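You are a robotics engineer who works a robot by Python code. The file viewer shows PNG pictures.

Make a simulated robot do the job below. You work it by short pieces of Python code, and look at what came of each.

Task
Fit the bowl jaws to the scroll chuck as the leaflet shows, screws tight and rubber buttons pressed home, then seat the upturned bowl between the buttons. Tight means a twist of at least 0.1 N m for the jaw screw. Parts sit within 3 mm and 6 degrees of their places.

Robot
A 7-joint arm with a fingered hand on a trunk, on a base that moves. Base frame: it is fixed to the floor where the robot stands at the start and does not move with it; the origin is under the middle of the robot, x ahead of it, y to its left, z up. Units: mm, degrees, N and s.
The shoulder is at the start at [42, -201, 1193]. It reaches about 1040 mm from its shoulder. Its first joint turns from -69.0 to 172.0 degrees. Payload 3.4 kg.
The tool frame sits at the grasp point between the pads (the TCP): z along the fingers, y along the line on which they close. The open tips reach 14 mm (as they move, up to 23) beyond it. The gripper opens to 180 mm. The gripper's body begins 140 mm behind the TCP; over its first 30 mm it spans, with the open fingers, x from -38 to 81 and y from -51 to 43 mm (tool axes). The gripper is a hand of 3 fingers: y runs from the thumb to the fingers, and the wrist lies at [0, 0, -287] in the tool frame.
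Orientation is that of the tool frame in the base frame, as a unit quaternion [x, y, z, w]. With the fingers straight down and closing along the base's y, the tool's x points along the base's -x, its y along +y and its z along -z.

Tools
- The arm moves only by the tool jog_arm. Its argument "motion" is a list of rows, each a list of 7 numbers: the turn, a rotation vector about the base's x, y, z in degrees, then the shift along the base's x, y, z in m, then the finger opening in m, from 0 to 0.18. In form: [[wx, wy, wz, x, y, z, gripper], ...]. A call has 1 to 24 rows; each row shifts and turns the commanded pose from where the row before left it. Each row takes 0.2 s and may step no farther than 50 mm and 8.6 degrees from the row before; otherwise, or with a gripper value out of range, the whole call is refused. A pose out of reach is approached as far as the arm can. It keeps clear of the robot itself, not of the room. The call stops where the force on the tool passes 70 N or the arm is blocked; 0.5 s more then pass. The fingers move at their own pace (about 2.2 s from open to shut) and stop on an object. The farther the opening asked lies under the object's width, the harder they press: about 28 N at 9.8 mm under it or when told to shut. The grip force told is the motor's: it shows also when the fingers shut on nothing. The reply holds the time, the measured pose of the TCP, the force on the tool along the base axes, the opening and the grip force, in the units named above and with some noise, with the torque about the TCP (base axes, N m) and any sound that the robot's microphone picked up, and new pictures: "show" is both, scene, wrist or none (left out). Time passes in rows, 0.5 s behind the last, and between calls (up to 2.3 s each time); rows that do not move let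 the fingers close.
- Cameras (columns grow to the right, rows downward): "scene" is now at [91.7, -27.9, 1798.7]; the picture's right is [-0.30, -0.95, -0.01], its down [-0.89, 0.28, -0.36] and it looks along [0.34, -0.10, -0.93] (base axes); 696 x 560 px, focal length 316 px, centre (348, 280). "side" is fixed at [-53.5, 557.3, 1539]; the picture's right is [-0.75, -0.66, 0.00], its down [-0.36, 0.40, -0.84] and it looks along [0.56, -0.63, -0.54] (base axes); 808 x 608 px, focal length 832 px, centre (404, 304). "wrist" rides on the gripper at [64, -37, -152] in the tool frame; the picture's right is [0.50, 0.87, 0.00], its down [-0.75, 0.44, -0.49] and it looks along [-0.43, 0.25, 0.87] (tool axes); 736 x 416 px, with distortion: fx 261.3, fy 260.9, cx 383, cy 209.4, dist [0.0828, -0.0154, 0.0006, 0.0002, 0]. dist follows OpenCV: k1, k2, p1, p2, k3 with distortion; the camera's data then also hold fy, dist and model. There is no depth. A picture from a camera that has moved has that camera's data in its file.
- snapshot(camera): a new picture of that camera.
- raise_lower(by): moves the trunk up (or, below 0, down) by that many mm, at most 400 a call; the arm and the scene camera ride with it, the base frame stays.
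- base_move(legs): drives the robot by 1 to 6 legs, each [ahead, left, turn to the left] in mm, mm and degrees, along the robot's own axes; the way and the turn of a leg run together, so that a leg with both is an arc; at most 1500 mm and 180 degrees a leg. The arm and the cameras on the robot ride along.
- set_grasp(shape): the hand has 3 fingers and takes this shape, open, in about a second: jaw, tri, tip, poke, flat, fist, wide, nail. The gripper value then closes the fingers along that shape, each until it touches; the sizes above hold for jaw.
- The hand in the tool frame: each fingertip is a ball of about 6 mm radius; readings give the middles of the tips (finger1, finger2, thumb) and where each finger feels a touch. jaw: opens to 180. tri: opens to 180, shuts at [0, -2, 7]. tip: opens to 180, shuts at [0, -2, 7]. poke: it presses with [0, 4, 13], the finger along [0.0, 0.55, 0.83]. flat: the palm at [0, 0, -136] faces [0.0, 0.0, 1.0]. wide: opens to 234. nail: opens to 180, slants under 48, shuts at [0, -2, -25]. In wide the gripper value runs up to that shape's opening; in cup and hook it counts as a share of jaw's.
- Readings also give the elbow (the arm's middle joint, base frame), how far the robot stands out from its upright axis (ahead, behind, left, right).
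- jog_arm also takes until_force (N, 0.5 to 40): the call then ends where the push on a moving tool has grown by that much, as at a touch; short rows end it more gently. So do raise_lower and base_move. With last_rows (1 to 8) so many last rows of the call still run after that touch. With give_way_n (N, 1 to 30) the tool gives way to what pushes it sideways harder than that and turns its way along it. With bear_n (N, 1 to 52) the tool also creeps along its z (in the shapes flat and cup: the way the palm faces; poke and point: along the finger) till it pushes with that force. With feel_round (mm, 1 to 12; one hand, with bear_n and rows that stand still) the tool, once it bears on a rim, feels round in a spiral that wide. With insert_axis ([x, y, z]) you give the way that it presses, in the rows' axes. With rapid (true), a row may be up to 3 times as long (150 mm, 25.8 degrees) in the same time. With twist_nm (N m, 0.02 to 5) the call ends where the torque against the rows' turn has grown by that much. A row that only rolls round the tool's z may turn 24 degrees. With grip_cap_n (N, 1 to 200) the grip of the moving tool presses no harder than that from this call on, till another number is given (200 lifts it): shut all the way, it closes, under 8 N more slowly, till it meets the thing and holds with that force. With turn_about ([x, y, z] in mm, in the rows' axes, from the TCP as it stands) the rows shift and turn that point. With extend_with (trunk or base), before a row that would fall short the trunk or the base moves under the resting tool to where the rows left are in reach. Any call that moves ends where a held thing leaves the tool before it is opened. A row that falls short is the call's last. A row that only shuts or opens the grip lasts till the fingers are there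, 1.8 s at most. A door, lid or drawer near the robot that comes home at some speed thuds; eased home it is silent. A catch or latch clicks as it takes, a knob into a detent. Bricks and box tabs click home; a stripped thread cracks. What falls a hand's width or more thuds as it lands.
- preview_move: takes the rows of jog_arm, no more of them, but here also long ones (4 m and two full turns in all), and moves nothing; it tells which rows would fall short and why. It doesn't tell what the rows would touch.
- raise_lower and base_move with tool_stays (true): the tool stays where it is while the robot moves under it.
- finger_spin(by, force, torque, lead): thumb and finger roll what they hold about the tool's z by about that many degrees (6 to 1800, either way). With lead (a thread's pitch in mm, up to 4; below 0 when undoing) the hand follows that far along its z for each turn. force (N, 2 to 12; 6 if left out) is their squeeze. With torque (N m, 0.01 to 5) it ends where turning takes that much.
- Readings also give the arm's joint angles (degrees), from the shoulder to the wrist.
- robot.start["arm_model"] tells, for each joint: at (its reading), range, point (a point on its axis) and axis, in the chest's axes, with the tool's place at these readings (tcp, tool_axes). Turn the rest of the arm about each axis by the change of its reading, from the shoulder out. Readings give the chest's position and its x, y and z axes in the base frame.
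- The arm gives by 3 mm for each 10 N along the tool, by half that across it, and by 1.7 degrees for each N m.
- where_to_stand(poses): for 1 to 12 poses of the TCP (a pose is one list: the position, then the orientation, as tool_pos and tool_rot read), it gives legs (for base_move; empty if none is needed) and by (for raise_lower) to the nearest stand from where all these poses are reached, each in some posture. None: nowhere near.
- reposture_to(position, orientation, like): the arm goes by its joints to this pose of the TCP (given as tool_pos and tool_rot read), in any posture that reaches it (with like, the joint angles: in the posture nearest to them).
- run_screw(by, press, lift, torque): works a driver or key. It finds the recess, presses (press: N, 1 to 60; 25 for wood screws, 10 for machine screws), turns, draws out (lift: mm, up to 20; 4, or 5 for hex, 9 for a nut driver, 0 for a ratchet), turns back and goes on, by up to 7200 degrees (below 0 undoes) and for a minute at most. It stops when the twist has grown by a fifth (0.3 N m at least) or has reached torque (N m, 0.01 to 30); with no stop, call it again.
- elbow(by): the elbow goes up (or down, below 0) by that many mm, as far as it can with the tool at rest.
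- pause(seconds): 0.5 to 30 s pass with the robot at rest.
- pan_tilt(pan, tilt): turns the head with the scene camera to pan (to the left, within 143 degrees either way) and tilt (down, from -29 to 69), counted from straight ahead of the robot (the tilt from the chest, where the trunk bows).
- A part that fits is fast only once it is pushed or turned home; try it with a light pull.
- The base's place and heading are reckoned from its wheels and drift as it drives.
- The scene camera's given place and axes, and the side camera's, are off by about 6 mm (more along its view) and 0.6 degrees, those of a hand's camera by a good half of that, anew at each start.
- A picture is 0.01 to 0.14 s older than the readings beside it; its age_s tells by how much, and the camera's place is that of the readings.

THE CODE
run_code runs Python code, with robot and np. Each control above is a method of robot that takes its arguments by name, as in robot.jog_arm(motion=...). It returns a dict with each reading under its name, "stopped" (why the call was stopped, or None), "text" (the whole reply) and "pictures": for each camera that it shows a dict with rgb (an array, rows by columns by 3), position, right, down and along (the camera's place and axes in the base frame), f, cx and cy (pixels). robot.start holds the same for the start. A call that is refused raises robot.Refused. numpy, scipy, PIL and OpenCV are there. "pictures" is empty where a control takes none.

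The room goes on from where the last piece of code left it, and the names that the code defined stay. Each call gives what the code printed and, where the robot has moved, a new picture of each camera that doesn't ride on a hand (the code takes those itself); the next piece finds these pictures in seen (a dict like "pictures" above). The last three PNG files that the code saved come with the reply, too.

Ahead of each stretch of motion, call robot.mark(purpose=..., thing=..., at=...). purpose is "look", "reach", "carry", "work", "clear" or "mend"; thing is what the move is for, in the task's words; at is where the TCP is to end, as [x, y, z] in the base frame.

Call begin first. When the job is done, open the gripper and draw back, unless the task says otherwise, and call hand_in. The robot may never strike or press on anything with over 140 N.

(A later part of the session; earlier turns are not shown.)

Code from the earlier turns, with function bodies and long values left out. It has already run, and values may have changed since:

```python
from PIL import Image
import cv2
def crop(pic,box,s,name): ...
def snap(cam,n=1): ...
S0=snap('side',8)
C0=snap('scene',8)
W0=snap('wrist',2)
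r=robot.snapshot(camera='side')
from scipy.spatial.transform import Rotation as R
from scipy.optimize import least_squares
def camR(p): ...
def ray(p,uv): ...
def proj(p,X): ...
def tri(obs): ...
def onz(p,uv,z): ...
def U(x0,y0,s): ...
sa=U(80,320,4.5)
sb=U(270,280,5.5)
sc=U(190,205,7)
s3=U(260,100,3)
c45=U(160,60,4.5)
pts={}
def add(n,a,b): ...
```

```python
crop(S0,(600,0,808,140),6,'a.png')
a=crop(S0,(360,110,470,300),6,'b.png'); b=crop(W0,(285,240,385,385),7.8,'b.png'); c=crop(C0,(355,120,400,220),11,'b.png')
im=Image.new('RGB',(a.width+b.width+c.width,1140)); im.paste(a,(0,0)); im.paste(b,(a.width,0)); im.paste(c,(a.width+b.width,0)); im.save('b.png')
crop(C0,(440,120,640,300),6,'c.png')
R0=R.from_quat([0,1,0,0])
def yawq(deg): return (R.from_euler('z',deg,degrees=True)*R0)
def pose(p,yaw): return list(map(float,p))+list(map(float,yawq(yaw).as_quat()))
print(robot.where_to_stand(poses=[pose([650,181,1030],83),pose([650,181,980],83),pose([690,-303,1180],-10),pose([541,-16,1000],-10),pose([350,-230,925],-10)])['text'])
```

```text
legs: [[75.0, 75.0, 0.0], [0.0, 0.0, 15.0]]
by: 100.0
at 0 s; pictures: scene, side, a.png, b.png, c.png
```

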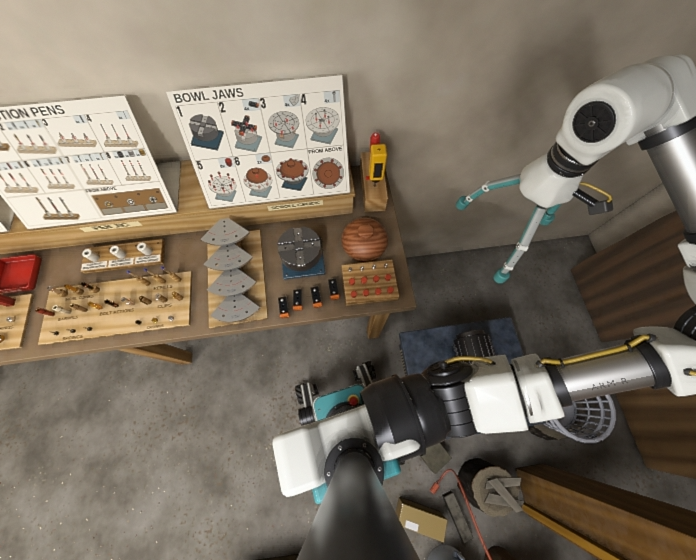

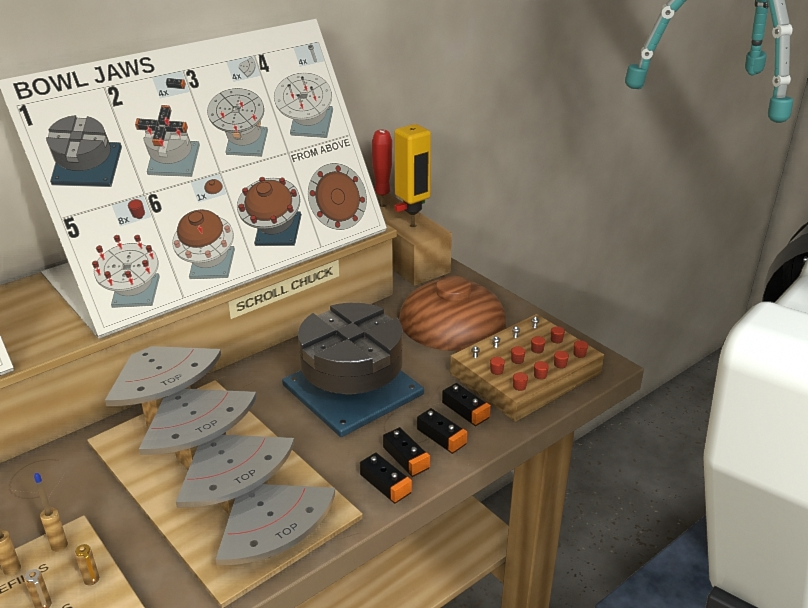

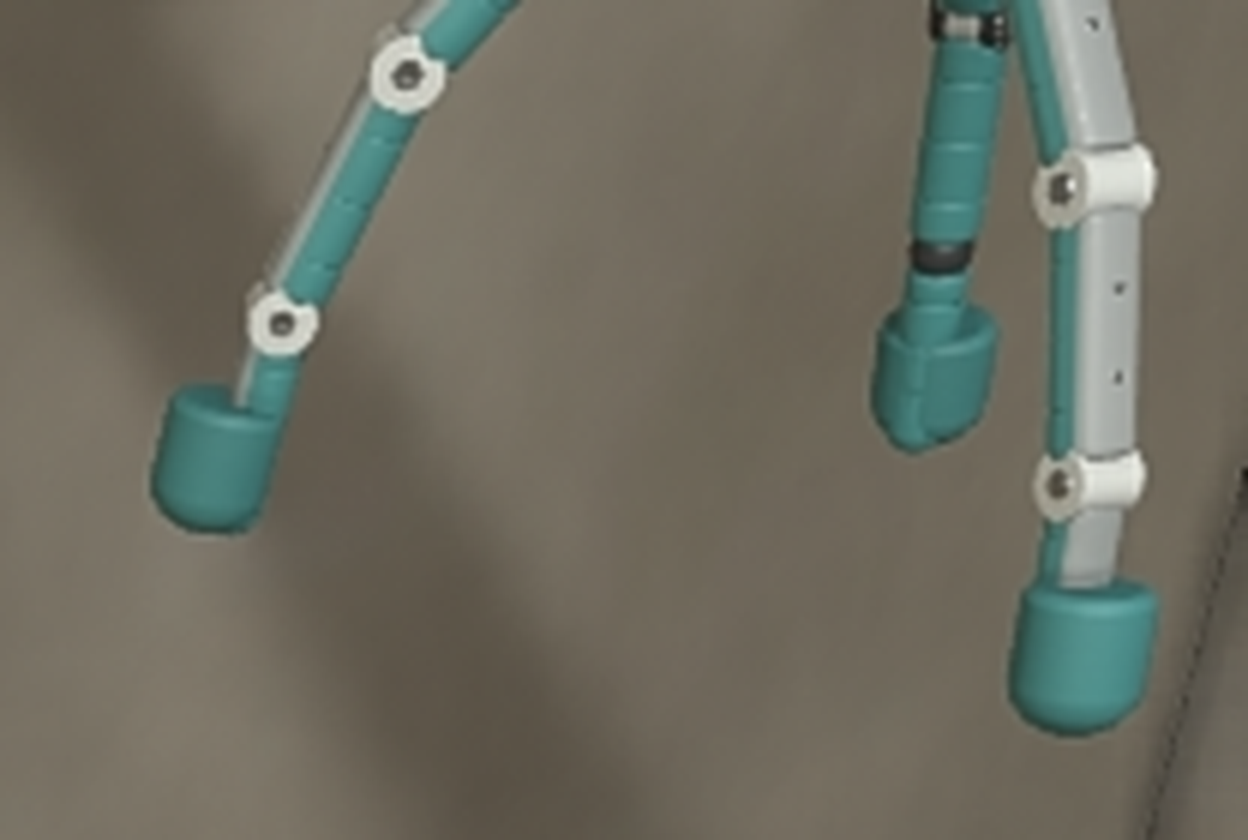

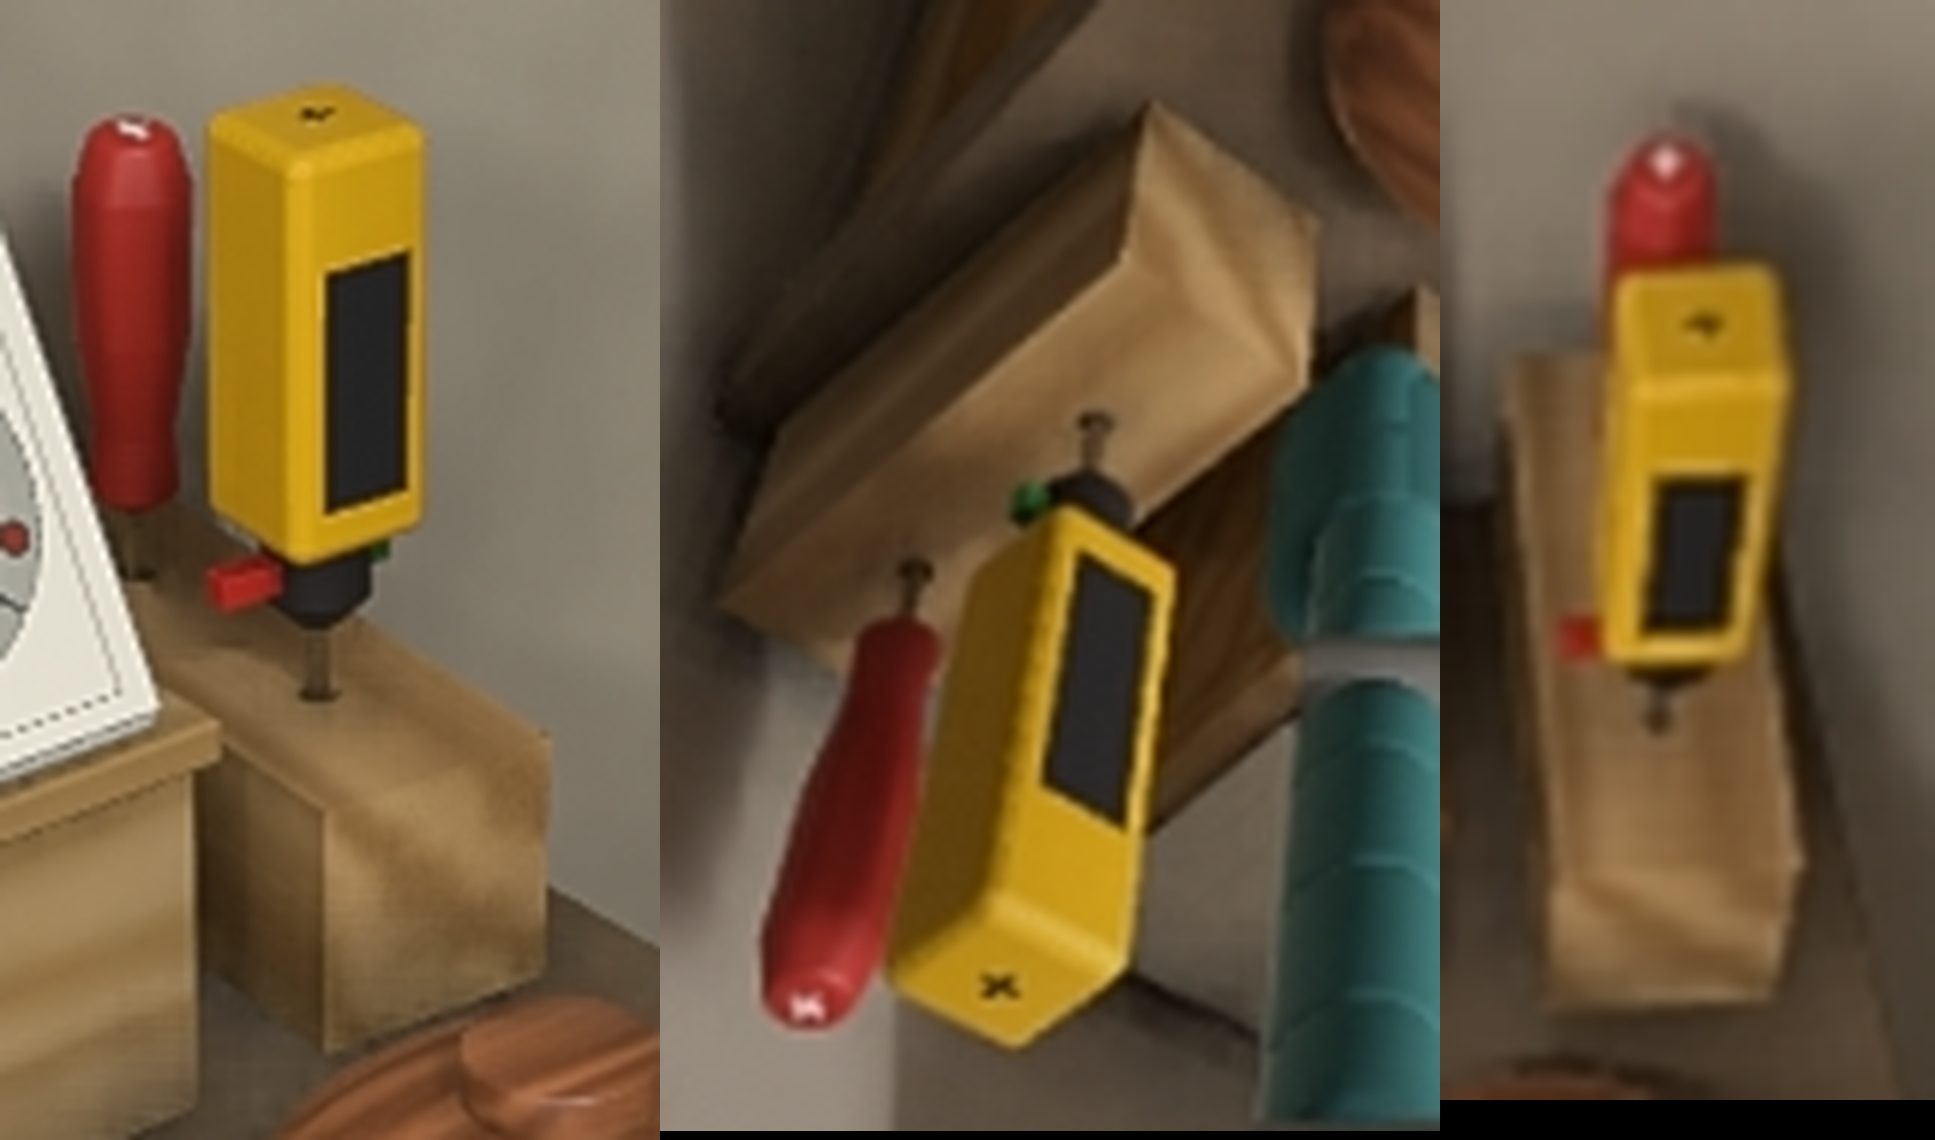

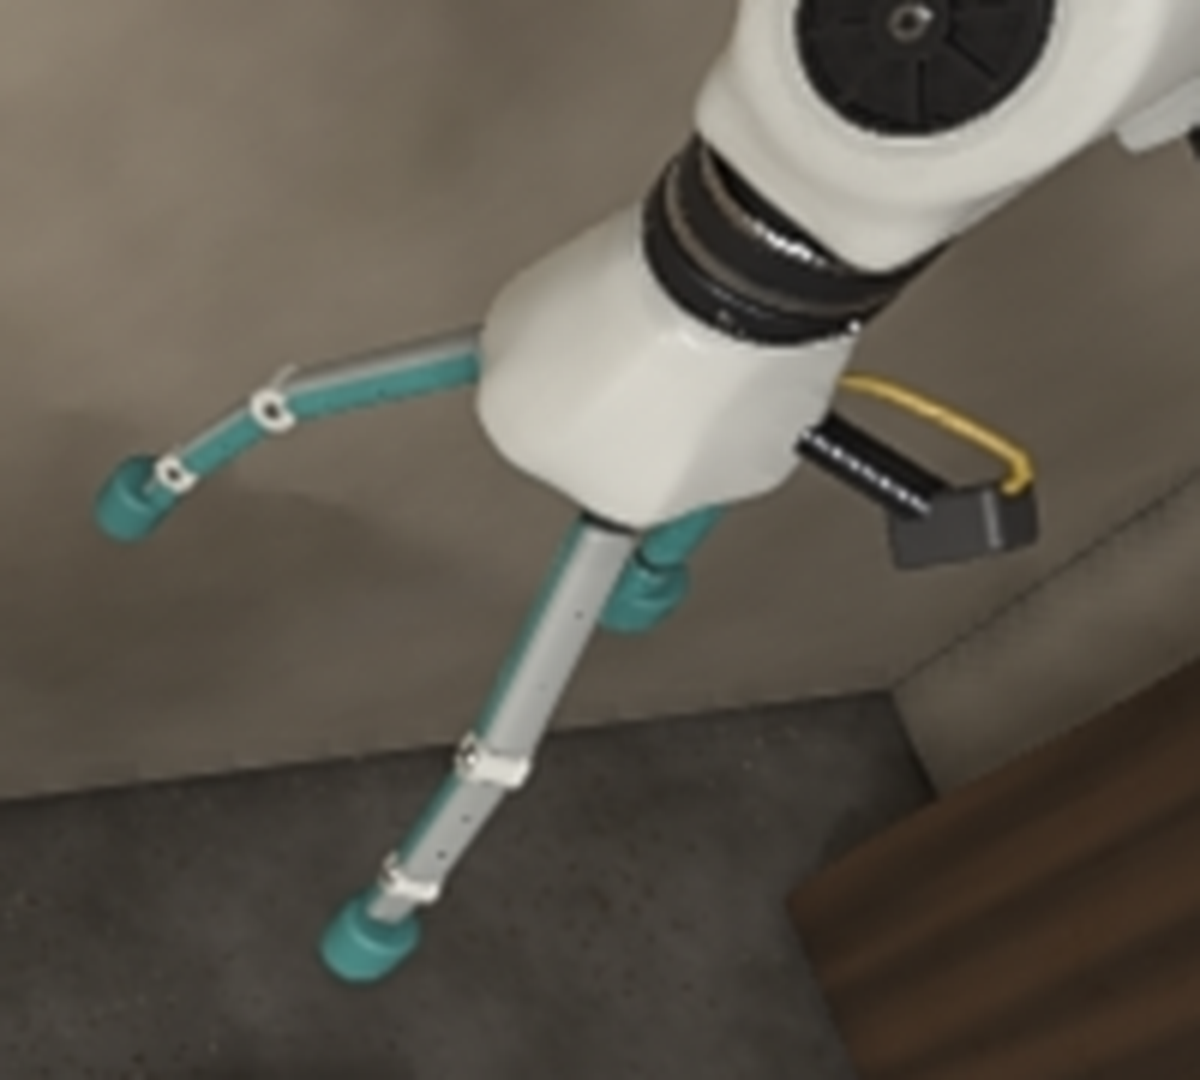

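```python
def mark_img(pic,box,s,P3=None,name='a.png',circ=None,lines=None,gain=1.0,gamma=1.0):
    rgb=pic['rgb']
    if gamma!=1 or gain!=1: rgb=np.clip(255*gain*(rgb/255.)**gamma,0,255).astype(np.uint8)
    im=np.array(Image.fromarray(rgb).crop(box).resize((int((box[2]-box[0])*s),int((box[3]-box[1])*s)),Image.BICUBIC))
    f=lambda uv:(int(round((uv[0]-box[0])*s*16-8)),int(round((uv[1]-box[1])*s*16-8)))
    if P3 is not None:
        for X in P3:
            cv2.circle(im,f(proj(pic,X)),2*16,(255,0,255),-1,cv2.LINE_AA,4)
    for X,r in (circ or []):
        uv=proj(pic,X); d=np.linalg.norm(np.array(X)-pic['position']); rr=np.linalg.norm(proj(pic,np.array(X)+r*np.array(pic['right']))-uv)
        cv2.circle(im,f(uv),int(rr*s*16),(255,255,0),1,cv2.LINE_AA,4)
    for L in (lines or []):
        uv=proj(pic,np.array(L)); cv2.polylines(im,[np.array([f(q) for q in uv],np.int32)],False,(0,255,0),1,cv2.LINE_AA,4)
    I=Image.fromarray(im)
    if name: I.save(name)
    return I
st=robot.start
Rt=R.from_quat(st['tool_rot']); tips=[np.array(st['tool_pos'])+Rt.apply(t) for t in st['fingertips']]
mark_img(S0,(600,0,808,140),6,tips,'a.png',[(t,6) for t in tips])
mark_img(W0,(100,40,650,360),2.8,tips,'b.png',[(t,6) for t in tips])
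AM=st['arm_model']
def fk(q,chest_p=None,chest_A=None,allp=False):
    chest_p=np.array(st['chest position'] if chest_p is None else chest_p); A=np.array(st['chest axes'] if chest_A is None else chest_A).T
    Rr=np.eye(3);t=np.zeros(3);ps=[]
    for i in range(7):
        ax=np.array(AM['axis'][i]);ax/=np.linalg.norm(ax);p=np.array(AM['point'][i])
        ps.append(chest_p+A@(Rr@p+t))
        Ri=R.from_rotvec(ax*np.radians(q[i]-AM['at'][i])).as_matrix()
        t=t+Rr@(p-Ri@p);Rr=Rr@Ri
    P=chest_p+A@(Rr@np.array(AM['tcp'])+t); Ro=A@Rr@np.array(AM['tool_axes']).T
    return (P,Ro,ps) if allp else (P,Ro)
print(fk(st['joint angles'],allp=True))
```

```text
(array([ 303.39, -418.82, 1230.05]), array([[-1., -0.,  0.],
       [-0.,  1., -0.],
       [-0., -0., -1.]]), [array([  41.24, -125.5 , 1192.66]), array([  41.17, -200.4 , 1192.63]), array([  20.88, -303.3 , 1241.03]), array([   1.75, -541.66, 1369.06]), array([ 104.27, -541.09, 1427.8 ]), array([ 302.9 , -417.51, 1517.24]), array([ 303.05, -417.79, 1462.18])])
at 0 s; pictures: a.png, b.png
```

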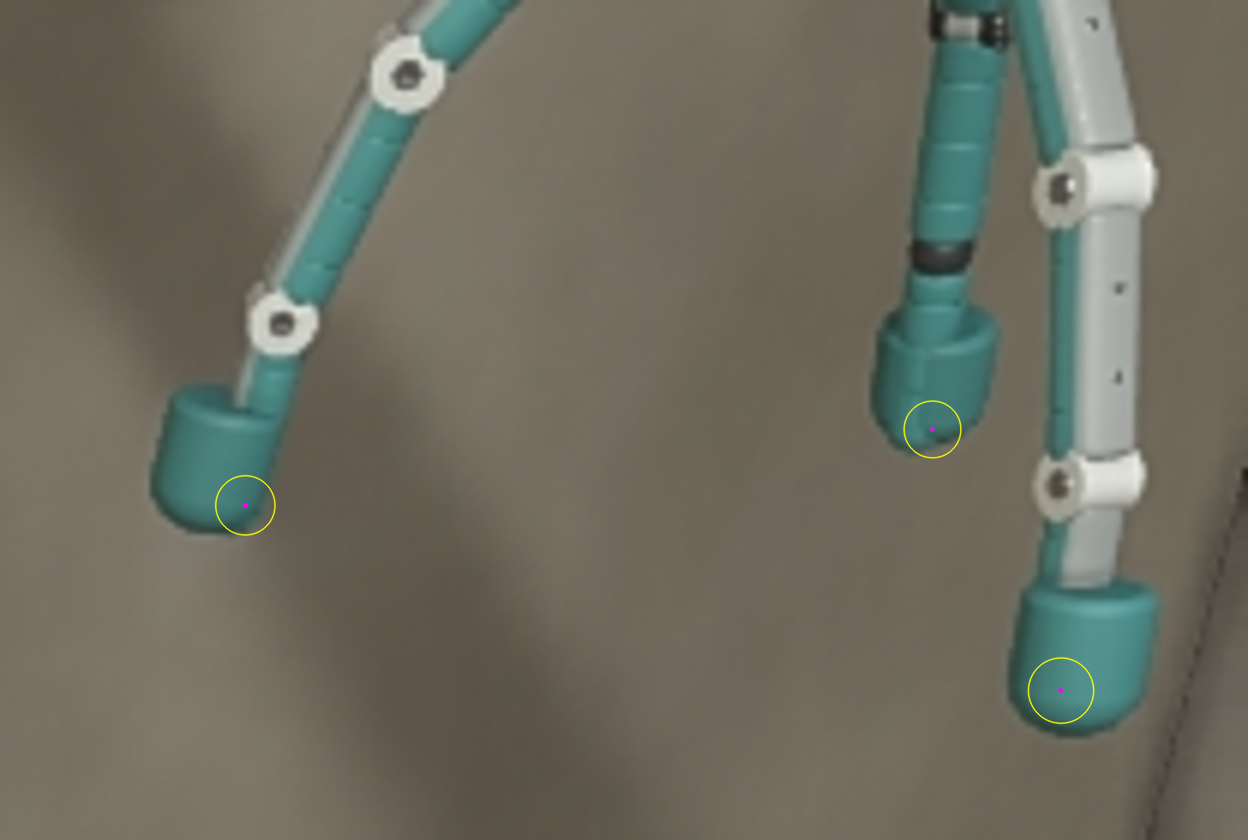

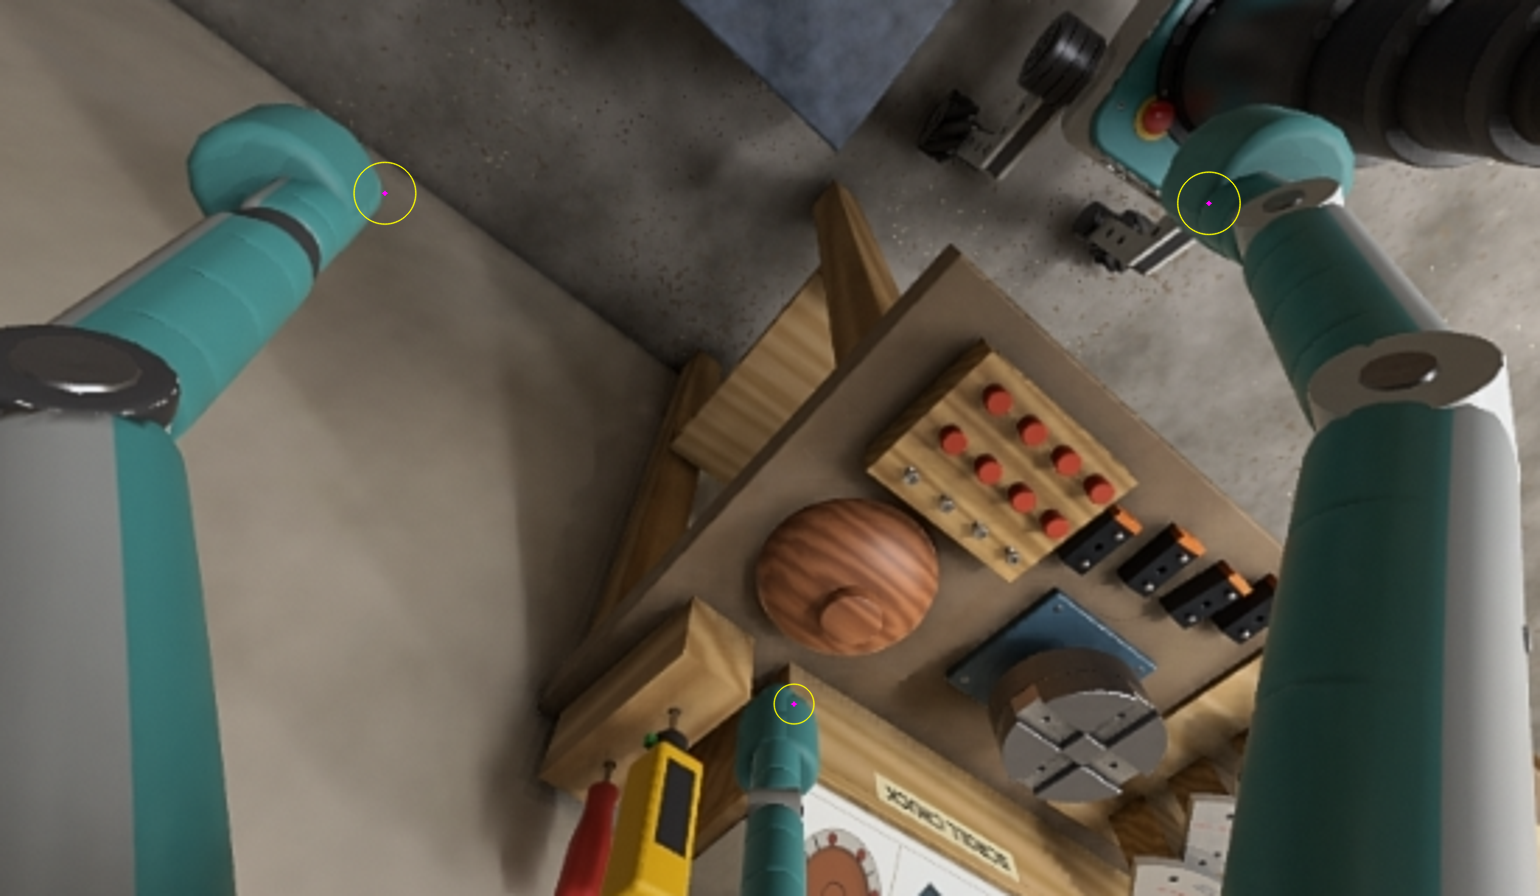

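```python
lo=np.array(AM['range'])[:,0];hi=np.array(AM['range'])[:,1]
def ik(P,Rot,q0,cp,cA,w=0.02):
    mid=(lo+hi)/2;half=(hi-lo)/2
    def f(q):
        p,Ro=fk(q,cp,cA)
        return np.r_[(p-P),np.degrees(R.from_matrix(Ro@Rot.T).as_rotvec())*5,w*20*((q-mid)/half)[:6]**3]
    s=least_squares(f,np.clip(q0,lo+1,hi-1),bounds=(lo,hi)); return s.x,np.linalg.norm(s.fun[:6])
def stand(dx,dy,th,dz):
    Rz=R.from_euler('z',th,degrees=True).as_matrix()
    return Rz@np.array(st['chest position'])+[dx,dy,dz],(Rz@np.array(st['chest axes']).T).T
T={'A':([650,181,985],83),'Aup':([650,181,1040],83),'D':([435,210,925],83),'c1':([400,80,905],-7),'c4':([410,-78,905],-7),'u8':([347,-233,925],0),'drv':([690,-303,1080],-10),'drvup':([690,-303,1170],-10),'scr':([426,-250,1130],-10),'ch':([580,-24,1220],-10),'far':([625,-30,1000],-10)}
for sd in [(0,0,0,100),(0,0,15,100),(0,50,15,120),(30,100,0,120),(20,70,10,150)]:
    cp,cA=stand(*sd); print(sd)
    for n,(p,y) in T.items():
        q,e=ik(np.array(p,float),yawq(y).as_matrix(),np.array(st['joint angles']),cp,cA); print('  ',n,q.round(0),round(e,1))
for uv in [(305,385),(366,366),(378,338)]: print(onz(C0,uv,30))
print(tri([(C0,(276,437)),(S0,(735,318))]))
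for uv in [(276,437),(283,497),(315,424)]: print(onz(C0,uv,1250), proj(S0,onz(C0,uv,1250)))
```

```text
(0, 0, 0, 100)
   A [-66. 147.  62.  97. -71.  46.  62.] 216.9
   Aup [-66. 147.  67.  95. -71.  51.  63.] 206.5
   D [-66. 147.  60. 116. -79.  43.  82.] 206.9
   c1 [-66. 147.  55. 117. -81.  48. 172.] 116.6
   c4 [-66. 147.  50. 115. -86.  56. 172.] 10.3
   u8 [-46. 127.  26. 129. -89.  53. 152.] 0.0
   drv [-59. 146.  42.  56. -53.  78. 109.] 0.0
   drvup [-56. 147.  49.  50. -56.  90. 108.] 0.0
   scr [-26. 126.  33. 114. -63.  76. 140.] 0.0
   ch [-63. 147.  87.  84. -71.  93. 152.] 52.9
   far [-66. 147.  60.  88. -71.  63. 147.] 70.3
(0, 0, 15, 100)
   A [-66. 147.  58.  87. -69.  56.  67.] 116.1
   Aup [-66. 147.  64.  84. -70.  64.  67.] 106.4
   D [-66. 147.  57. 111. -79.  49.  92.] 124.6
   c1 [-66. 147.  48. 110. -74.  51. 172.] 59.3
   c4 [-47. 147.  20. 122. -76.  36. 172.] 10.4
   u8 [ -8. 105. -11. 137. -97.  63. 154.] 0.0
   drv [-41. 128.  22.  70. -54.  74. 112.] 0.0
   drvup [-36. 130.  25.  65. -54.  85. 111.] 0.0
   scr [ 12. 117.  -4. 122. -65.  80. 142.] 0.0
   ch [-41. 143.  53.  84. -55.  87. 150.] 0.0
   far [-59. 144.  45.  84. -63.  66. 149.] 0.0
(0, 50, 15, 120)
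   A [-66. 147.  54.  85. -68.  57.  64.] 88.1
   Aup [-66. 147.  61.  83. -70.  65.  65.] 76.5
   D [-66. 147.  54. 111. -81.  49.  92.] 96.2
   c1 [-66. 147.  43. 111. -76.  49. 172.] 44.4
   c4 [-45. 147.  10. 124. -81.  29. 172.] 3.0
   u8 [ 12. 107. -39. 133. -98.  57. 143.] 0.0
   drv [-41. 126.  17.  67. -53.  72. 106.] 0.0
   drvup [-35. 128.  20.  63. -53.  83. 105.] 0.0
   scr [ 24. 117. -21. 121. -68.  79. 134.] 0.0
   ch [-38. 138.  46.  89. -56.  85. 147.] 0.0
   far [-57. 140.  39.  87. -63.  62. 145.] 0.0
(30, 100, 0, 120)
   A [-66. 147.  59.  96. -72.  51.  61.] 144.5
   Aup [-66. 147.  65.  94. -72.  58.  61.] 132.7
   D [-66. 147.  56. 118. -83.  46.  85.] 138.0
   c1 [-66. 147.  48. 119. -84.  49. 172.] 57.0
   c4 [-60. 138.  36. 121. -91.  50. 167.] 0.0
   u8 [-24. 107.   1. 128. -95.  59. 134.] 0.0
   drv [-55. 139.  32.  59. -50.  74. 100.] 0.0
   drvup [-50. 140.  35.  54. -51.  85.  99.] 0.0
   scr [ -5. 117.   8. 115. -67.  77. 127.] 0.0
   ch [-45. 147.  57.  86. -56.  85. 141.] 0.0
   far [-66. 147.  54.  84. -69.  67. 142.] 7.1
(20, 70, 10, 150)
   A [-66. 147.  53.  91. -70.  51.  64.] 110.5
   Aup [-66. 147.  59.  89. -70.  59.  65.] 96.0
   D [-66. 147.  51. 115. -83.  44.  90.] 120.8
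   c1 [-66. 147.  41. 115. -80.  44. 172.] 55.8
   c4 [-66. 127.  39. 122. -98.  54. 172.] 7.4
   u8 [   3.  102.  -31.  131. -103.   58.  142.] 0.0
   drv [-47. 129.  20.  68. -52.  69. 105.] 0.0
   drvup [-40. 130.  23.  65. -53.  79. 104.] 0.0
   scr [ 16. 114. -16. 122. -71.  75. 133.] 0.0
   ch [-41. 139.  48.  92. -58.  81. 147.] 0.0
   far [-61. 143.  41.  87. -65.  60. 145.] 0.0
[242.86 173.66  30.  ]
[ 238.69 -166.7    30.  ]
[ 362.59 -279.06   30.  ]
(array([  77.36,   96.91, 1251.75]), [0.1, 0.1])
[  77.4    97.33 1250.  ] [733.92 320.56]
[  -3.39  105.03 1250.  ] [867.34 378.94]
[  77.07   34.32 1250.  ] [772.93 281.58]
at 0 s; pictures: none, as the robot has not moved
```

```python
def rodr(ax,a):
    K=np.array([[0,-ax[2],ax[1]],[ax[2],0,-ax[0]],[-ax[1],ax[0],0]]); return np.eye(3)+np.sin(a)*K+(1-np.cos(a))*K@K
AX=np.array(AM['axis']);AX/=np.linalg.norm(AX,axis=1)[:,None];PT=np.array(AM['point']);AT=np.array(AM['at'])
def fk(q,chest_p=None,chest_A=None,allp=False):
    chest_p=np.array(st['chest position'] if chest_p is None else chest_p); A=np.array(st['chest axes'] if chest_A is None else chest_A).T
    Rr=np.eye(3);t=np.zeros(3);ps=[]
    for i in range(7):
        p=PT[i]
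        if allp: ps.append(chest_p+A@(Rr@p+t))
        Ri=rodr(AX[i],np.radians(q[i]-AT[i]))
        t=t+Rr@(p-Ri@p);Rr=Rr@Ri
    P=chest_p+A@(Rr@np.array(AM['tcp'])+t); Ro=A@Rr@np.array(AM['tool_axes']).T
    return (P,Ro,ps) if allp else (P,Ro)
q1=np.array([100,50,-100,80,-40,80,0.])
for sd in [(0,0,0,0),(0,0,0,150),(0,0,15,150),(30,80,0,150),(75,75,15,100)]:
    cp,cA=stand(*sd); print(sd)
    for n,(p,y) in T.items():
        q,e=ik(np.array(p,float),yawq(y).as_matrix(),q1,cp,cA); print('  ',n,q.round(0),round(e,1),fk(q,cp,cA,True)[2][3].round(0))
r=robot.preview_move(motion=[[0,0,0,0.1,0.35,-0.15,0.06],[0,0,0,0,0,-0.17,0.06],[0,0,0,0,0,0.15,0.06],[0,0,83,0.245,0.26,0,0.06],[0,0,0,0,0,-0.07,0.06]]); print(r['text'])
```

```text
(0, 0, 0, 0)
   A [103. -14. -98.  26. -77.  93.  47.] 0.0 [ 403.  -75. 1245.]
   Aup [ 108.  -17. -100.   21.  -73.   97.   44.] 0.0 [ 392.  -60. 1272.]
   D [ 105.   -4. -100.   80.  -77.   81.   88.] 0.0 [ 418. -144. 1258.]
   c1 [ 130.    4. -131.  106.  -56.   51.  172.] 0.0 [ 364. -206. 1404.]
   c4 [ 104.   41. -102.  116.  -86.   82.  172.] 0.0 [ 351. -427. 1239.]
   u8 [101.  71. -94. 130. -87.  90. 149.] 0.0 [ 193. -555. 1208.]
   drv [ 115.   36. -106.   47.  -75.   99.  110.] 0.0 [ 352. -400. 1304.]
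   drvup [ 122.   29. -109.   35.  -72.  107.  104.] 0.0 [ 356. -363. 1346.]
   scr [ 131.   61. -102.  106.  -67.  104.  146.] 0.0 [ 217. -522. 1316.]
   ch [ 132.   16. -109.   60.  -56.  102.  141.] 0.0 [ 348. -280. 1414.]
   far [ 110.   21. -104.   68.  -73.   89.  145.] 0.0 [ 400. -307. 1287.]
(0, 0, 0, 150)
   A [ 89. -14. -93.  27. -90.  84.  48.] 0.0 [ 405.  -76. 1307.]
   Aup [ 94. -13. -95.  29. -85.  88.  49.] 0.0 [ 409.  -82. 1340.]
   D [  86.   -4. -100.   76.  -96.   79.   89.] 0.0 [ 418. -139. 1283.]
   c1 [ 121.   -9. -147.  101.  -56.   31.  172.] 1.6 [ 391. -122. 1488.]
   c4 [  84.   39. -101.  112. -104.   77.  172.] 0.0 [ 353. -420. 1279.]
   u8 [  73.   69.  -89.  127. -107.   80.  149.] 0.0 [ 197. -549. 1284.]
   drv [ 101.   40. -100.   55.  -83.   88.  114.] 0.0 [ 354. -424. 1373.]
   drvup [ 110.   38. -104.   52.  -78.   95.  113.] 0.0 [ 353. -415. 1422.]
   scr [111.  66. -98. 115. -81.  93. 149.] 0.0 [ 219. -540. 1391.]
   ch [ 119.   22. -105.   75.  -67.   91.  150.] 0.0 [ 379. -319. 1487.]
   far [  95.   21. -100.   69.  -86.   81.  147.] 0.0 [ 411. -311. 1340.]
(0, 0, 15, 150)
   A [ 91.  11. -98.  51. -87.  82.  61.] 0.0 [ 473. -125. 1320.]
   Aup [ 97.  12. -99.  52. -82.  85.  62.] 0.0 [ 474. -128. 1356.]
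   D [  88.   12. -102.   87.  -95.   77.   97.] 0.0 [ 472. -135. 1296.]
   c1 [ 117.   12. -147.  104.  -62.   38.  172.] 34.3 [ 457. -152. 1465.]
   c4 [  55.   57.  -68.  121. -113.   90.  172.] 0.0 [ 354. -431. 1205.]
   u8 [  24.   90.  -44.  134. -108.   73.  152.] 0.0 [ 220. -547. 1327.]
   drv [101.  64. -97.  69. -87.  91. 119.] 0.0 [ 366. -454. 1362.]
   drvup [ 113.   62. -102.   66.  -84.   98.  118.] 0.0 [ 367. -446. 1404.]
   scr [ 85.  88. -68. 123. -83. 101. 151.] 0.0 [ 233. -542. 1348.]
   ch [ 121.   43. -105.   87.  -71.   94.  157.] 0.0 [ 420. -341. 1471.]
   far [ 94.  43. -98.  82. -89.  82. 154.] 0.0 [ 447. -335. 1338.]
(30, 80, 0, 150)
   A [ 92.   4. -99.  55. -87.  82.  58.] 0.0 [ 457. -115. 1323.]
   Aup [  98.    4. -100.   57.  -82.   84.   59.] 0.0 [ 457. -117. 1360.]
   D [  88.    7. -103.   93.  -97.   77.   94.] 0.0 [ 454. -136. 1296.]
   c1 [  53.   27.  -67.  114. -123.  105.  172.] 0.0 [ 348. -266. 1116.]
   c4 [  79.   54.  -97.  120. -107.   78.  165.] 0.0 [ 314. -412. 1273.]
   u8 [  51.   84.  -68.  128. -106.   76.  135.] 0.0 [ 129. -500. 1305.]
   drv [101.  49. -99.  59. -84.  89. 109.] 0.0 [ 344. -392. 1370.]
   drvup [ 111.   47. -104.   56.  -80.   96.  107.] 0.0 [ 344. -383. 1417.]
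   scr [105.  80. -90. 117. -83.  99. 138.] 0.0 [ 171. -493. 1361.]
   ch [ 120.   35. -105.   86.  -69.   92.  149.] 0.0 [ 374. -315. 1482.]
   far [  95.   34. -100.   81.  -88.   81.  147.] 0.0 [ 409. -309. 1342.]
(75, 75, 15, 100)
   A [  99.   27. -101.   81.  -84.   82.   75.] 0.0 [ 549. -158. 1318.]
   Aup [ 105.   27. -102.   81.  -79.   84.   74.] 0.0 [ 544. -159. 1355.]
   D [  95.   21. -104.  110.  -93.   77.  111.] 0.0 [ 553. -117. 1293.]
   c1 [  31.   37.  -39.  131. -125.  115.  172.] 34.2 [ 385. -270. 1019.]
   c4 [  39.   73.  -50.  138. -109.   92.  172.] 0.0 [ 353. -431. 1191.]
   u8 [  37.  118.  -67.  143. -100.   53.  139.] 0.0 [ 188. -469. 1428.]
   drv [105.  79. -92.  81. -89.  99. 117.] 0.0 [ 365. -439. 1311.]
   drvup [121.  75. -99.  76. -87. 108. 116.] 0.0 [ 375. -429. 1347.]
   scr [ 50. 122. -40. 129. -67.  85. 131.] 0.0 [ 141. -465. 1438.]
   ch [ 129.   55. -104.  101.  -68.  101.  161.] 0.0 [ 442. -344. 1426.]
   far [100.  58. -98. 102. -88.  86. 158.] 0.0 [ 467. -350. 1310.]
would fall short: row 4, 5 (row 4: joint 1, 2 at its end (1 is at the shoulder); short by 305.0 mm and 71.0 degrees; another posture of the arm reaches the last pose; with extend_with the robot looks for a place from which the rows are in reach)
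fingertips at the last pose, as now bent (base frame): [[591.0, 108.0, 981.0], [612.0, 273.0, 981.0], [744.0, 173.0, 981.0]]
at 0 s; pictures: scene, side
```

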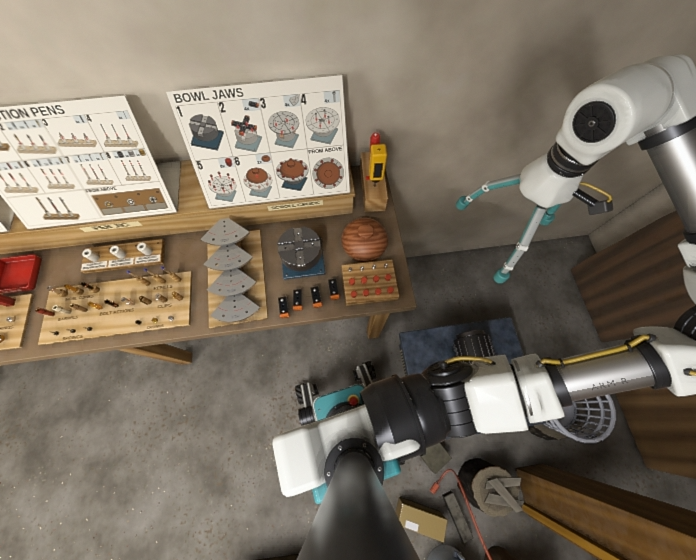

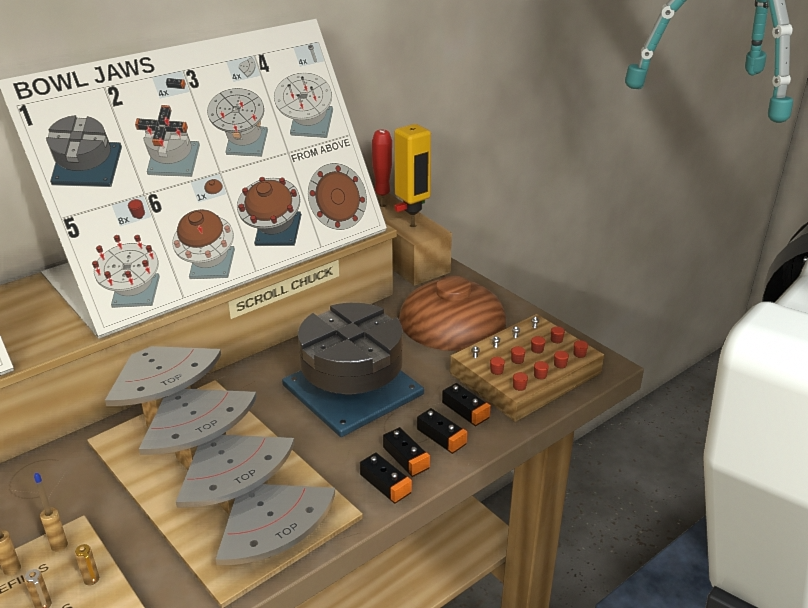

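```python
L=[pose([640,182,1020],83),pose([640,182,978],83),pose([425,211,920],83),pose([400,80,903],173),pose([410,-78,903],173),pose([347,-233,925],170),pose([690,-303,1170],170),pose([426,-250,1130],170),pose([580,-24,1220],170),pose([605,-27,1000],260),pose([552,48,1000],-10)]
for i,l in enumerate(L): print(i,robot.where_to_stand(poses=[l])['text'].replace('\n',' '))
print(robot.where_to_stand(poses=L)['text'])
s35=U(0,10,3.5)
for n,a,b in [('leaf BL',s35(343,1143),c45(222,668)),('leaf BR',s35(1351,768),c45(856,595)),('leaf TR',s35(1108,32),c45(820,66)),('shelf',s35(1388,765),c45(878,603)),('board NR',sa(1270,873),sc(542,790)),('board NL',sa(638,1280),sc(134,860)),('board FR',sa(608,270),sc(488,175)),('A L',sa(115,360),sc(75,240)),('A R',sa(632,131),sc(415,188)),('A iL',sa(232,153),sc(207,103)),('A iR',sa(322,118),sc(272,90)),('blk FL',s3(573,766),sc(1062,422)),('blk NR',s3(1031,765),sc(1465,635))]:
    print(n,*tri([(S0,a),(C0,b)]))
```

```text
0 legs: [[150.0, 0.0, 0.0]] by: 0.0
1 legs: [[150.0, 0.0, 0.0]] by: 0.0
2 legs: [] by: 0.0
3 legs: [] by: 0.0
4 legs: [] by: 0.0
5 legs: [] by: 0.0
6 legs: [[150.0, 0.0, 0.0]] by: 0.0
7 legs: [] by: 0.0
8 legs: [[75.0, 0.0, 0.0]] by: 0.0
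9 legs: [] by: 0.0
10 legs: [] by: 0.0
legs: [[75.0, 75.0, 0.0], [0.0, 0.0, 15.0]]
by: 100.0
leaf BL [723.66 206.41 999.54] [4.0, 4.0]
leaf BR [ 658.01 -209.27  994.77] [1.8, 1.8]
leaf TR [ 807.35 -236.13 1255.54] [2.7, 2.7]
shelf [ 648.2  -221.39  994.43] [1.2, 1.2]
board NR [381.09 132.24 894.21] [2.2, 2.2]
board NL [401.08 298.5  896.23] [3.2, 3.2]
board FR [675.34  93.4  895.35] [3.1, 3.1]
A L [641.41 252.15 979.42] [3.9, 3.9]
A R [624.61 112.72 977.93] [3.3, 3.3]
A iL [689.19 188.5  981.72] [3.8, 3.8]
A iR [690.09 161.88 977.84] [3.7, 3.7]
blk FL [ 467.84 -122.07  914.79] [1.8, 1.8]
blk NR [ 325.   -255.56  910.92] [1.7, 1.7]
at 0 s; pictures: scene, side
```

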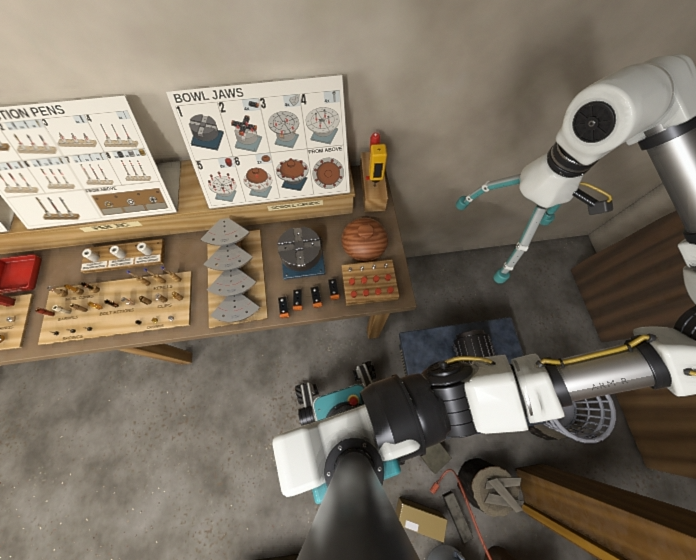

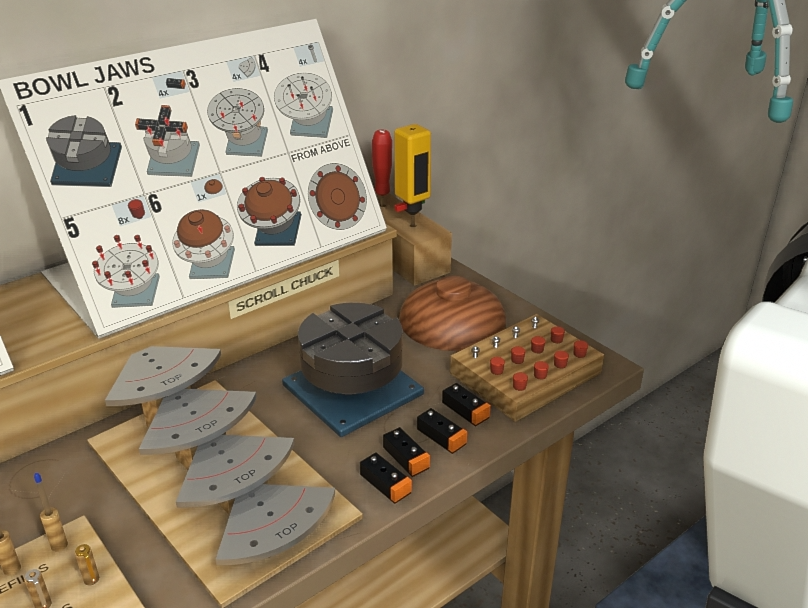

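```python
LOG=[]
def brief(r):
    keys=['stopped','tool_pos','contact_force','wrist_torque','opening','finger_force','fingertips','joint angles']
    Rr=R.from_quat(r['tool_rot'])*R0.inv(); e=Rr.as_euler('xyz',degrees=True)
    print(' | '.join(f"{k}: {r.get(k)}" for k in keys if r.get(k) is not None),'| rpy',e.round(2))
    std=('clock','tool_pos','tool_rot','contact_force','wrist_torque','opening','finger_force','shape','fingertips','joint angles','elbow','trunk travel','robot x','stands out','chest','head pan')
    ex=[l for l in r['text'].split('\n') if not l.startswith(std)]
    if ex: print('   >>',' / '.join(ex))
robot.mark(purpose='reach',thing='jaw carriers',at=[345,-392,1355])
r=robot.base_move(legs=[[40,35,0]]); print(r['text'])
r=robot.raise_lower(by=130); print(r['text']); last=r
```

```text
clock: 1.6
tool_pos: [346.1, -390.0, 1225.4]
tool_rot: [-0.001, 1.0, 0.0, -0.002]
contact_force: [0.1, 0.6, 0.0]
wrist_torque: [-0.05, -0.01, -0.01]
opening: 179.9
finger_force: 0.1
shape: jaw
fingertips: [[82.1, 48.5, 6.6], [-83.0, 48.0, 7.0], [0.7, -95.7, 7.5]]
joint angles: [26.7, 117.1, 6.4, 102.8, -56.6, 111.8, 105.3]
elbow: [44.3, -506.3, 1371.9]
trunk travel left (down, up): [-300.0, 242.0]
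robot x, y, heading: [39.4, 34.3, -0.1]
stands out: [398.0, 288.0, 267.0, 628.0]
chest position: [64.0, 28.4, 1193.1]
chest axes: [[0.9973, 0.0008, -0.0735], [-0.0003, 1.0, 0.0056], [0.0735, -0.0055, 0.9973]]
head pan, tilt: [-17.4, 68.8]
clock: 3.8
tool_pos: [346.7, -392.5, 1354.2]
tool_rot: [0.0, 1.0, 0.001, -0.002]
contact_force: [-0.3, -1.0, -0.1]
wrist_torque: [0.01, 0.0, 0.02]
opening: 179.9
finger_force: 0.0
shape: jaw
fingertips: [[82.1, 48.5, 6.6], [-83.0, 48.0, 7.0], [0.7, -95.7, 7.5]]
joint angles: [21.3, 130.0, -4.5, 101.7, -49.0, 99.9, 96.1]
elbow: [6.1, -463.0, 1564.6]
trunk travel left (down, up): [-430.0, 112.0]
robot x, y, heading: [39.3, 33.9, -0.1]
stands out: [398.0, 288.0, 266.0, 583.0]
chest position: [43.3, 26.3, 1322.6]
chest axes: [[1.0, 0.0004, -0.0087], [-0.0003, 1.0, 0.0057], [0.0087, -0.0057, 0.9999]]
head pan, tilt: [-17.4, 68.8]
at 4 s; pictures: scene, side
```

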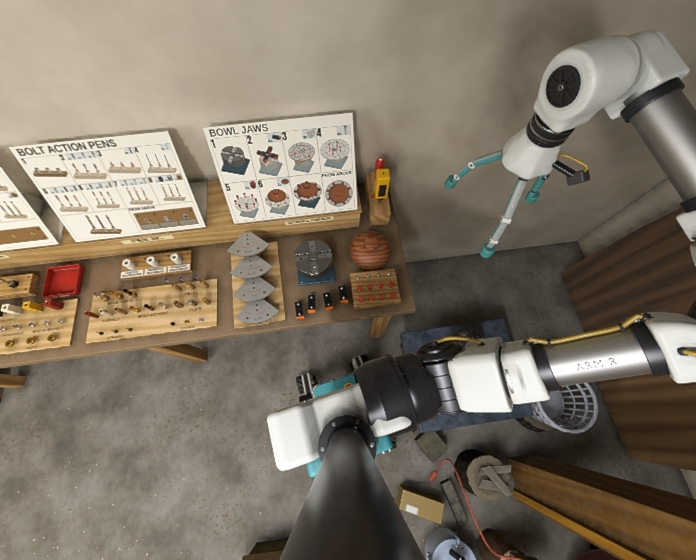

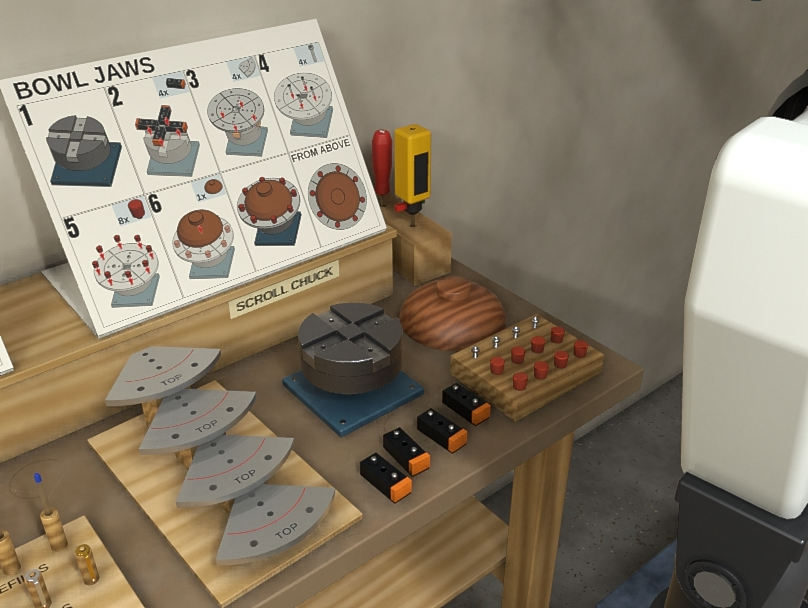

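```python
WV={}
def wsnap(name,n=3):
    acc=None;ps=[];Ms=[]
    for i in range(n):
        p=robot.snapshot(camera='wrist')['pictures']['wrist']
        a=p['rgb'].astype(np.float32); acc=a if acc is None else acc+a
        ps.append(p['position']);Ms.append([p['right'],p['down'],p['along']])
    p=dict(p);p['rgb']=np.clip(acc/n+.5,0,255).astype(np.uint8);p['spread']=np.ptp(ps,axis=0)
    p['position']=np.mean(ps,0);M=np.mean(Ms,0);p['right'],p['down'],p['along']=M
    p['tool_pos']=np.array(last['tool_pos']);p['tool_rot']=np.array(last['tool_rot']);p['tips']=np.array(last['fingertips'])
    WV[name]=p;return p
w=wsnap('w1'); print(w['position'],w['spread'])
CP,CA=last['chest position'],last['chest axes']
tgt=np.array([460,-40,1100.])
q,e=ik(tgt,yawq(170).as_matrix(),q1,CP,CA); print(q,e)
robot.mark(purpose='reach',thing='jaw carrier',at=list(tgt))
last=robot.reposture_to(position=list(tgt),orientation=list(map(float,yawq(170).as_quat())),like=list(map(float,q))); print(last['text'])
w=wsnap('w2'); print(w['position'],w['spread'])
crop(w,(0,0,736,416),2,'a.png')
```

```text
[ 283.8 -430.1 1507. ] [0. 0. 0.]
[ 108.36   38.7  -102.37  110.25  -77.22   84.38  -10.6 ] 0.00014687765730007863
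Traceback (most recent call last):
  File "code11", line 18, in <module>
    last=robot.reposture_to(position=list(tgt),orientation=list(map(float,yawq(170).as_quat())),like=list(map(float,q))); print(last['text'])
Refused: it found no way there; nothing moved
at 4 s; pictures: scene, side
```

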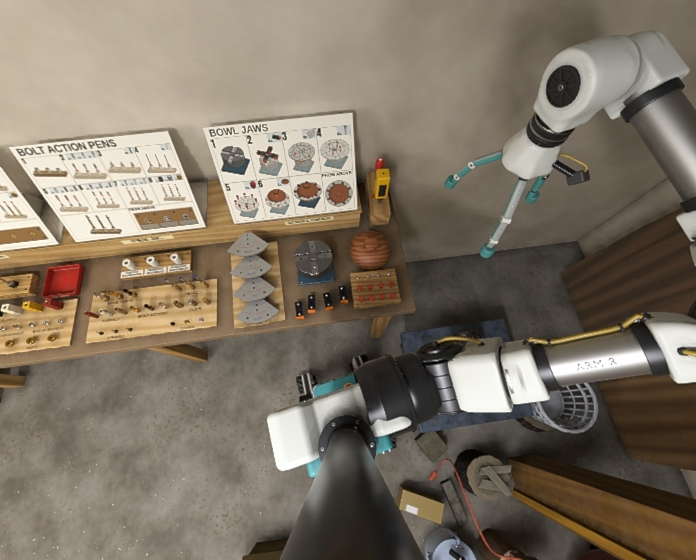

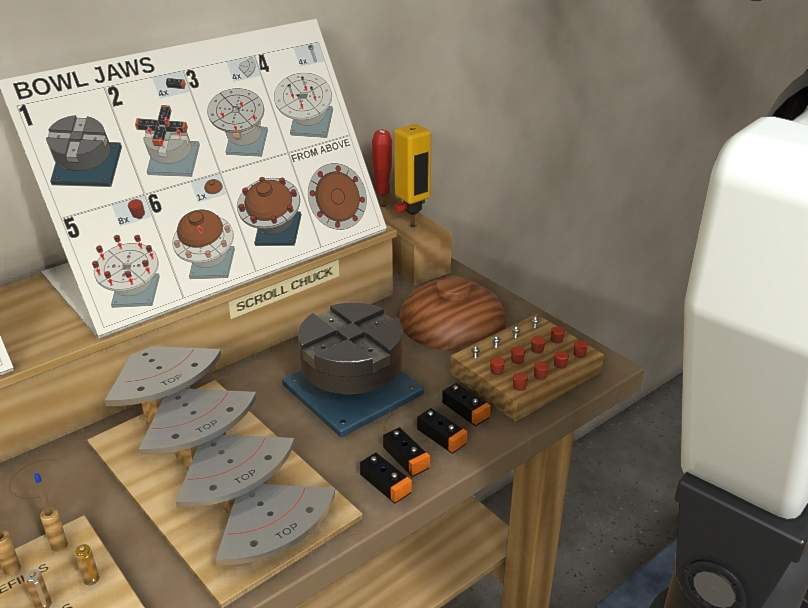

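```python
qc=np.array(last['joint angles'])
def jpath(qa,qb,n=11,show=True):
    Pa=fk(qa,CP,CA)[0];Pb=fk(qb,CP,CA)[0];dm=0;zm=1e9
    for s in np.linspace(0,1,n):
        P_,Ro,ps=fk(qa+(qb-qa)*s,CP,CA,True);u=(Pb-Pa)/np.linalg.norm(Pb-Pa);t=np.clip((P_-Pa)@u,0,np.linalg.norm(Pb-Pa));d=np.linalg.norm(P_-Pa-t*u)
        dm=max(dm,d);zm=min(zm,P_[2])
        if show: print(round(s,1),P_.round(0),round(d),Ro[:,2].round(2),ps[3].round(0))
    return dm,zm-min(Pa[2],Pb[2])
print(jpath(qc,q))
for t in [(460,-40,1100),(460,-100,1150),(450,-200,1150),(420,-250,1150),(400,-300,1200),(400,-350,1150),(400,-300,1100)]:
    qq,e=ik(np.array(t,float),yawq(170).as_matrix(),q1,CP,CA); print(t,qq.round(0),np.round(jpath(qc,qq,show=False)))
```

```text
0.0 [ 344. -386. 1358.] 0 [-0. -0. -1.] [   4. -464. 1564.]
0.1 [ 346. -404. 1312.] 48 [ 0.04  0.13 -0.99] [  -6. -502. 1504.]
0.2 [ 359. -398. 1263.] 84 [ 0.05  0.26 -0.96] [   4. -530. 1443.]
0.3 [ 380. -371. 1218.] 104 [ 0.05  0.36 -0.93] [  31. -547. 1388.]
0.4 [ 406. -325. 1182.] 107 [ 0.02  0.43 -0.9 ] [  74. -553. 1343.]
0.5 [ 430. -268. 1157.] 94 [-0.03  0.46 -0.89] [ 127. -548. 1313.]
0.6 [ 447. -205. 1141.] 72 [-0.07  0.45 -0.89] [ 186. -533. 1300.]
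0.7 [ 456. -145. 1130.] 45 [-0.11  0.39 -0.91] [ 245. -507. 1306.]
0.8 [ 458.  -93. 1120.] 20 [-0.11  0.3  -0.95] [ 298. -473. 1329.]
0.9 [ 457.  -57. 1110.] 4 [-0.08  0.16 -0.98] [ 340. -431. 1367.]
1.0 [ 460.  -40. 1100.] 0 [ 0.  0. -1.] [ 368. -384. 1415.]
(np.float64(106.64119736534576), np.float64(0.0))
(460, -40, 1100) [ 108.   39. -102.  110.  -77.   84.  -11.] [107.   0.]
(460, -100, 1150) [ 114.   47. -102.  111.  -73.   89.  -18.] [98.  0.]
(450, -200, 1150) [ 114.   63. -101.  113.  -76.   95.  -30.] [95. -1.]
(420, -250, 1150) [113.  72. -98. 117. -78.  99. -34.] [91. -1.]
(400, -300, 1200) [118.  78. -95. 115. -75. 108. -41.] [88. -8.]
(400, -350, 1150) [100.  86. -82. 114. -82. 106. -50.] [83.  0.]
(400, -300, 1100) [ 97.  82. -86. 120. -84.  98. -42.] [87.  0.]
at 4 s; pictures: none, as the robot has not moved
```

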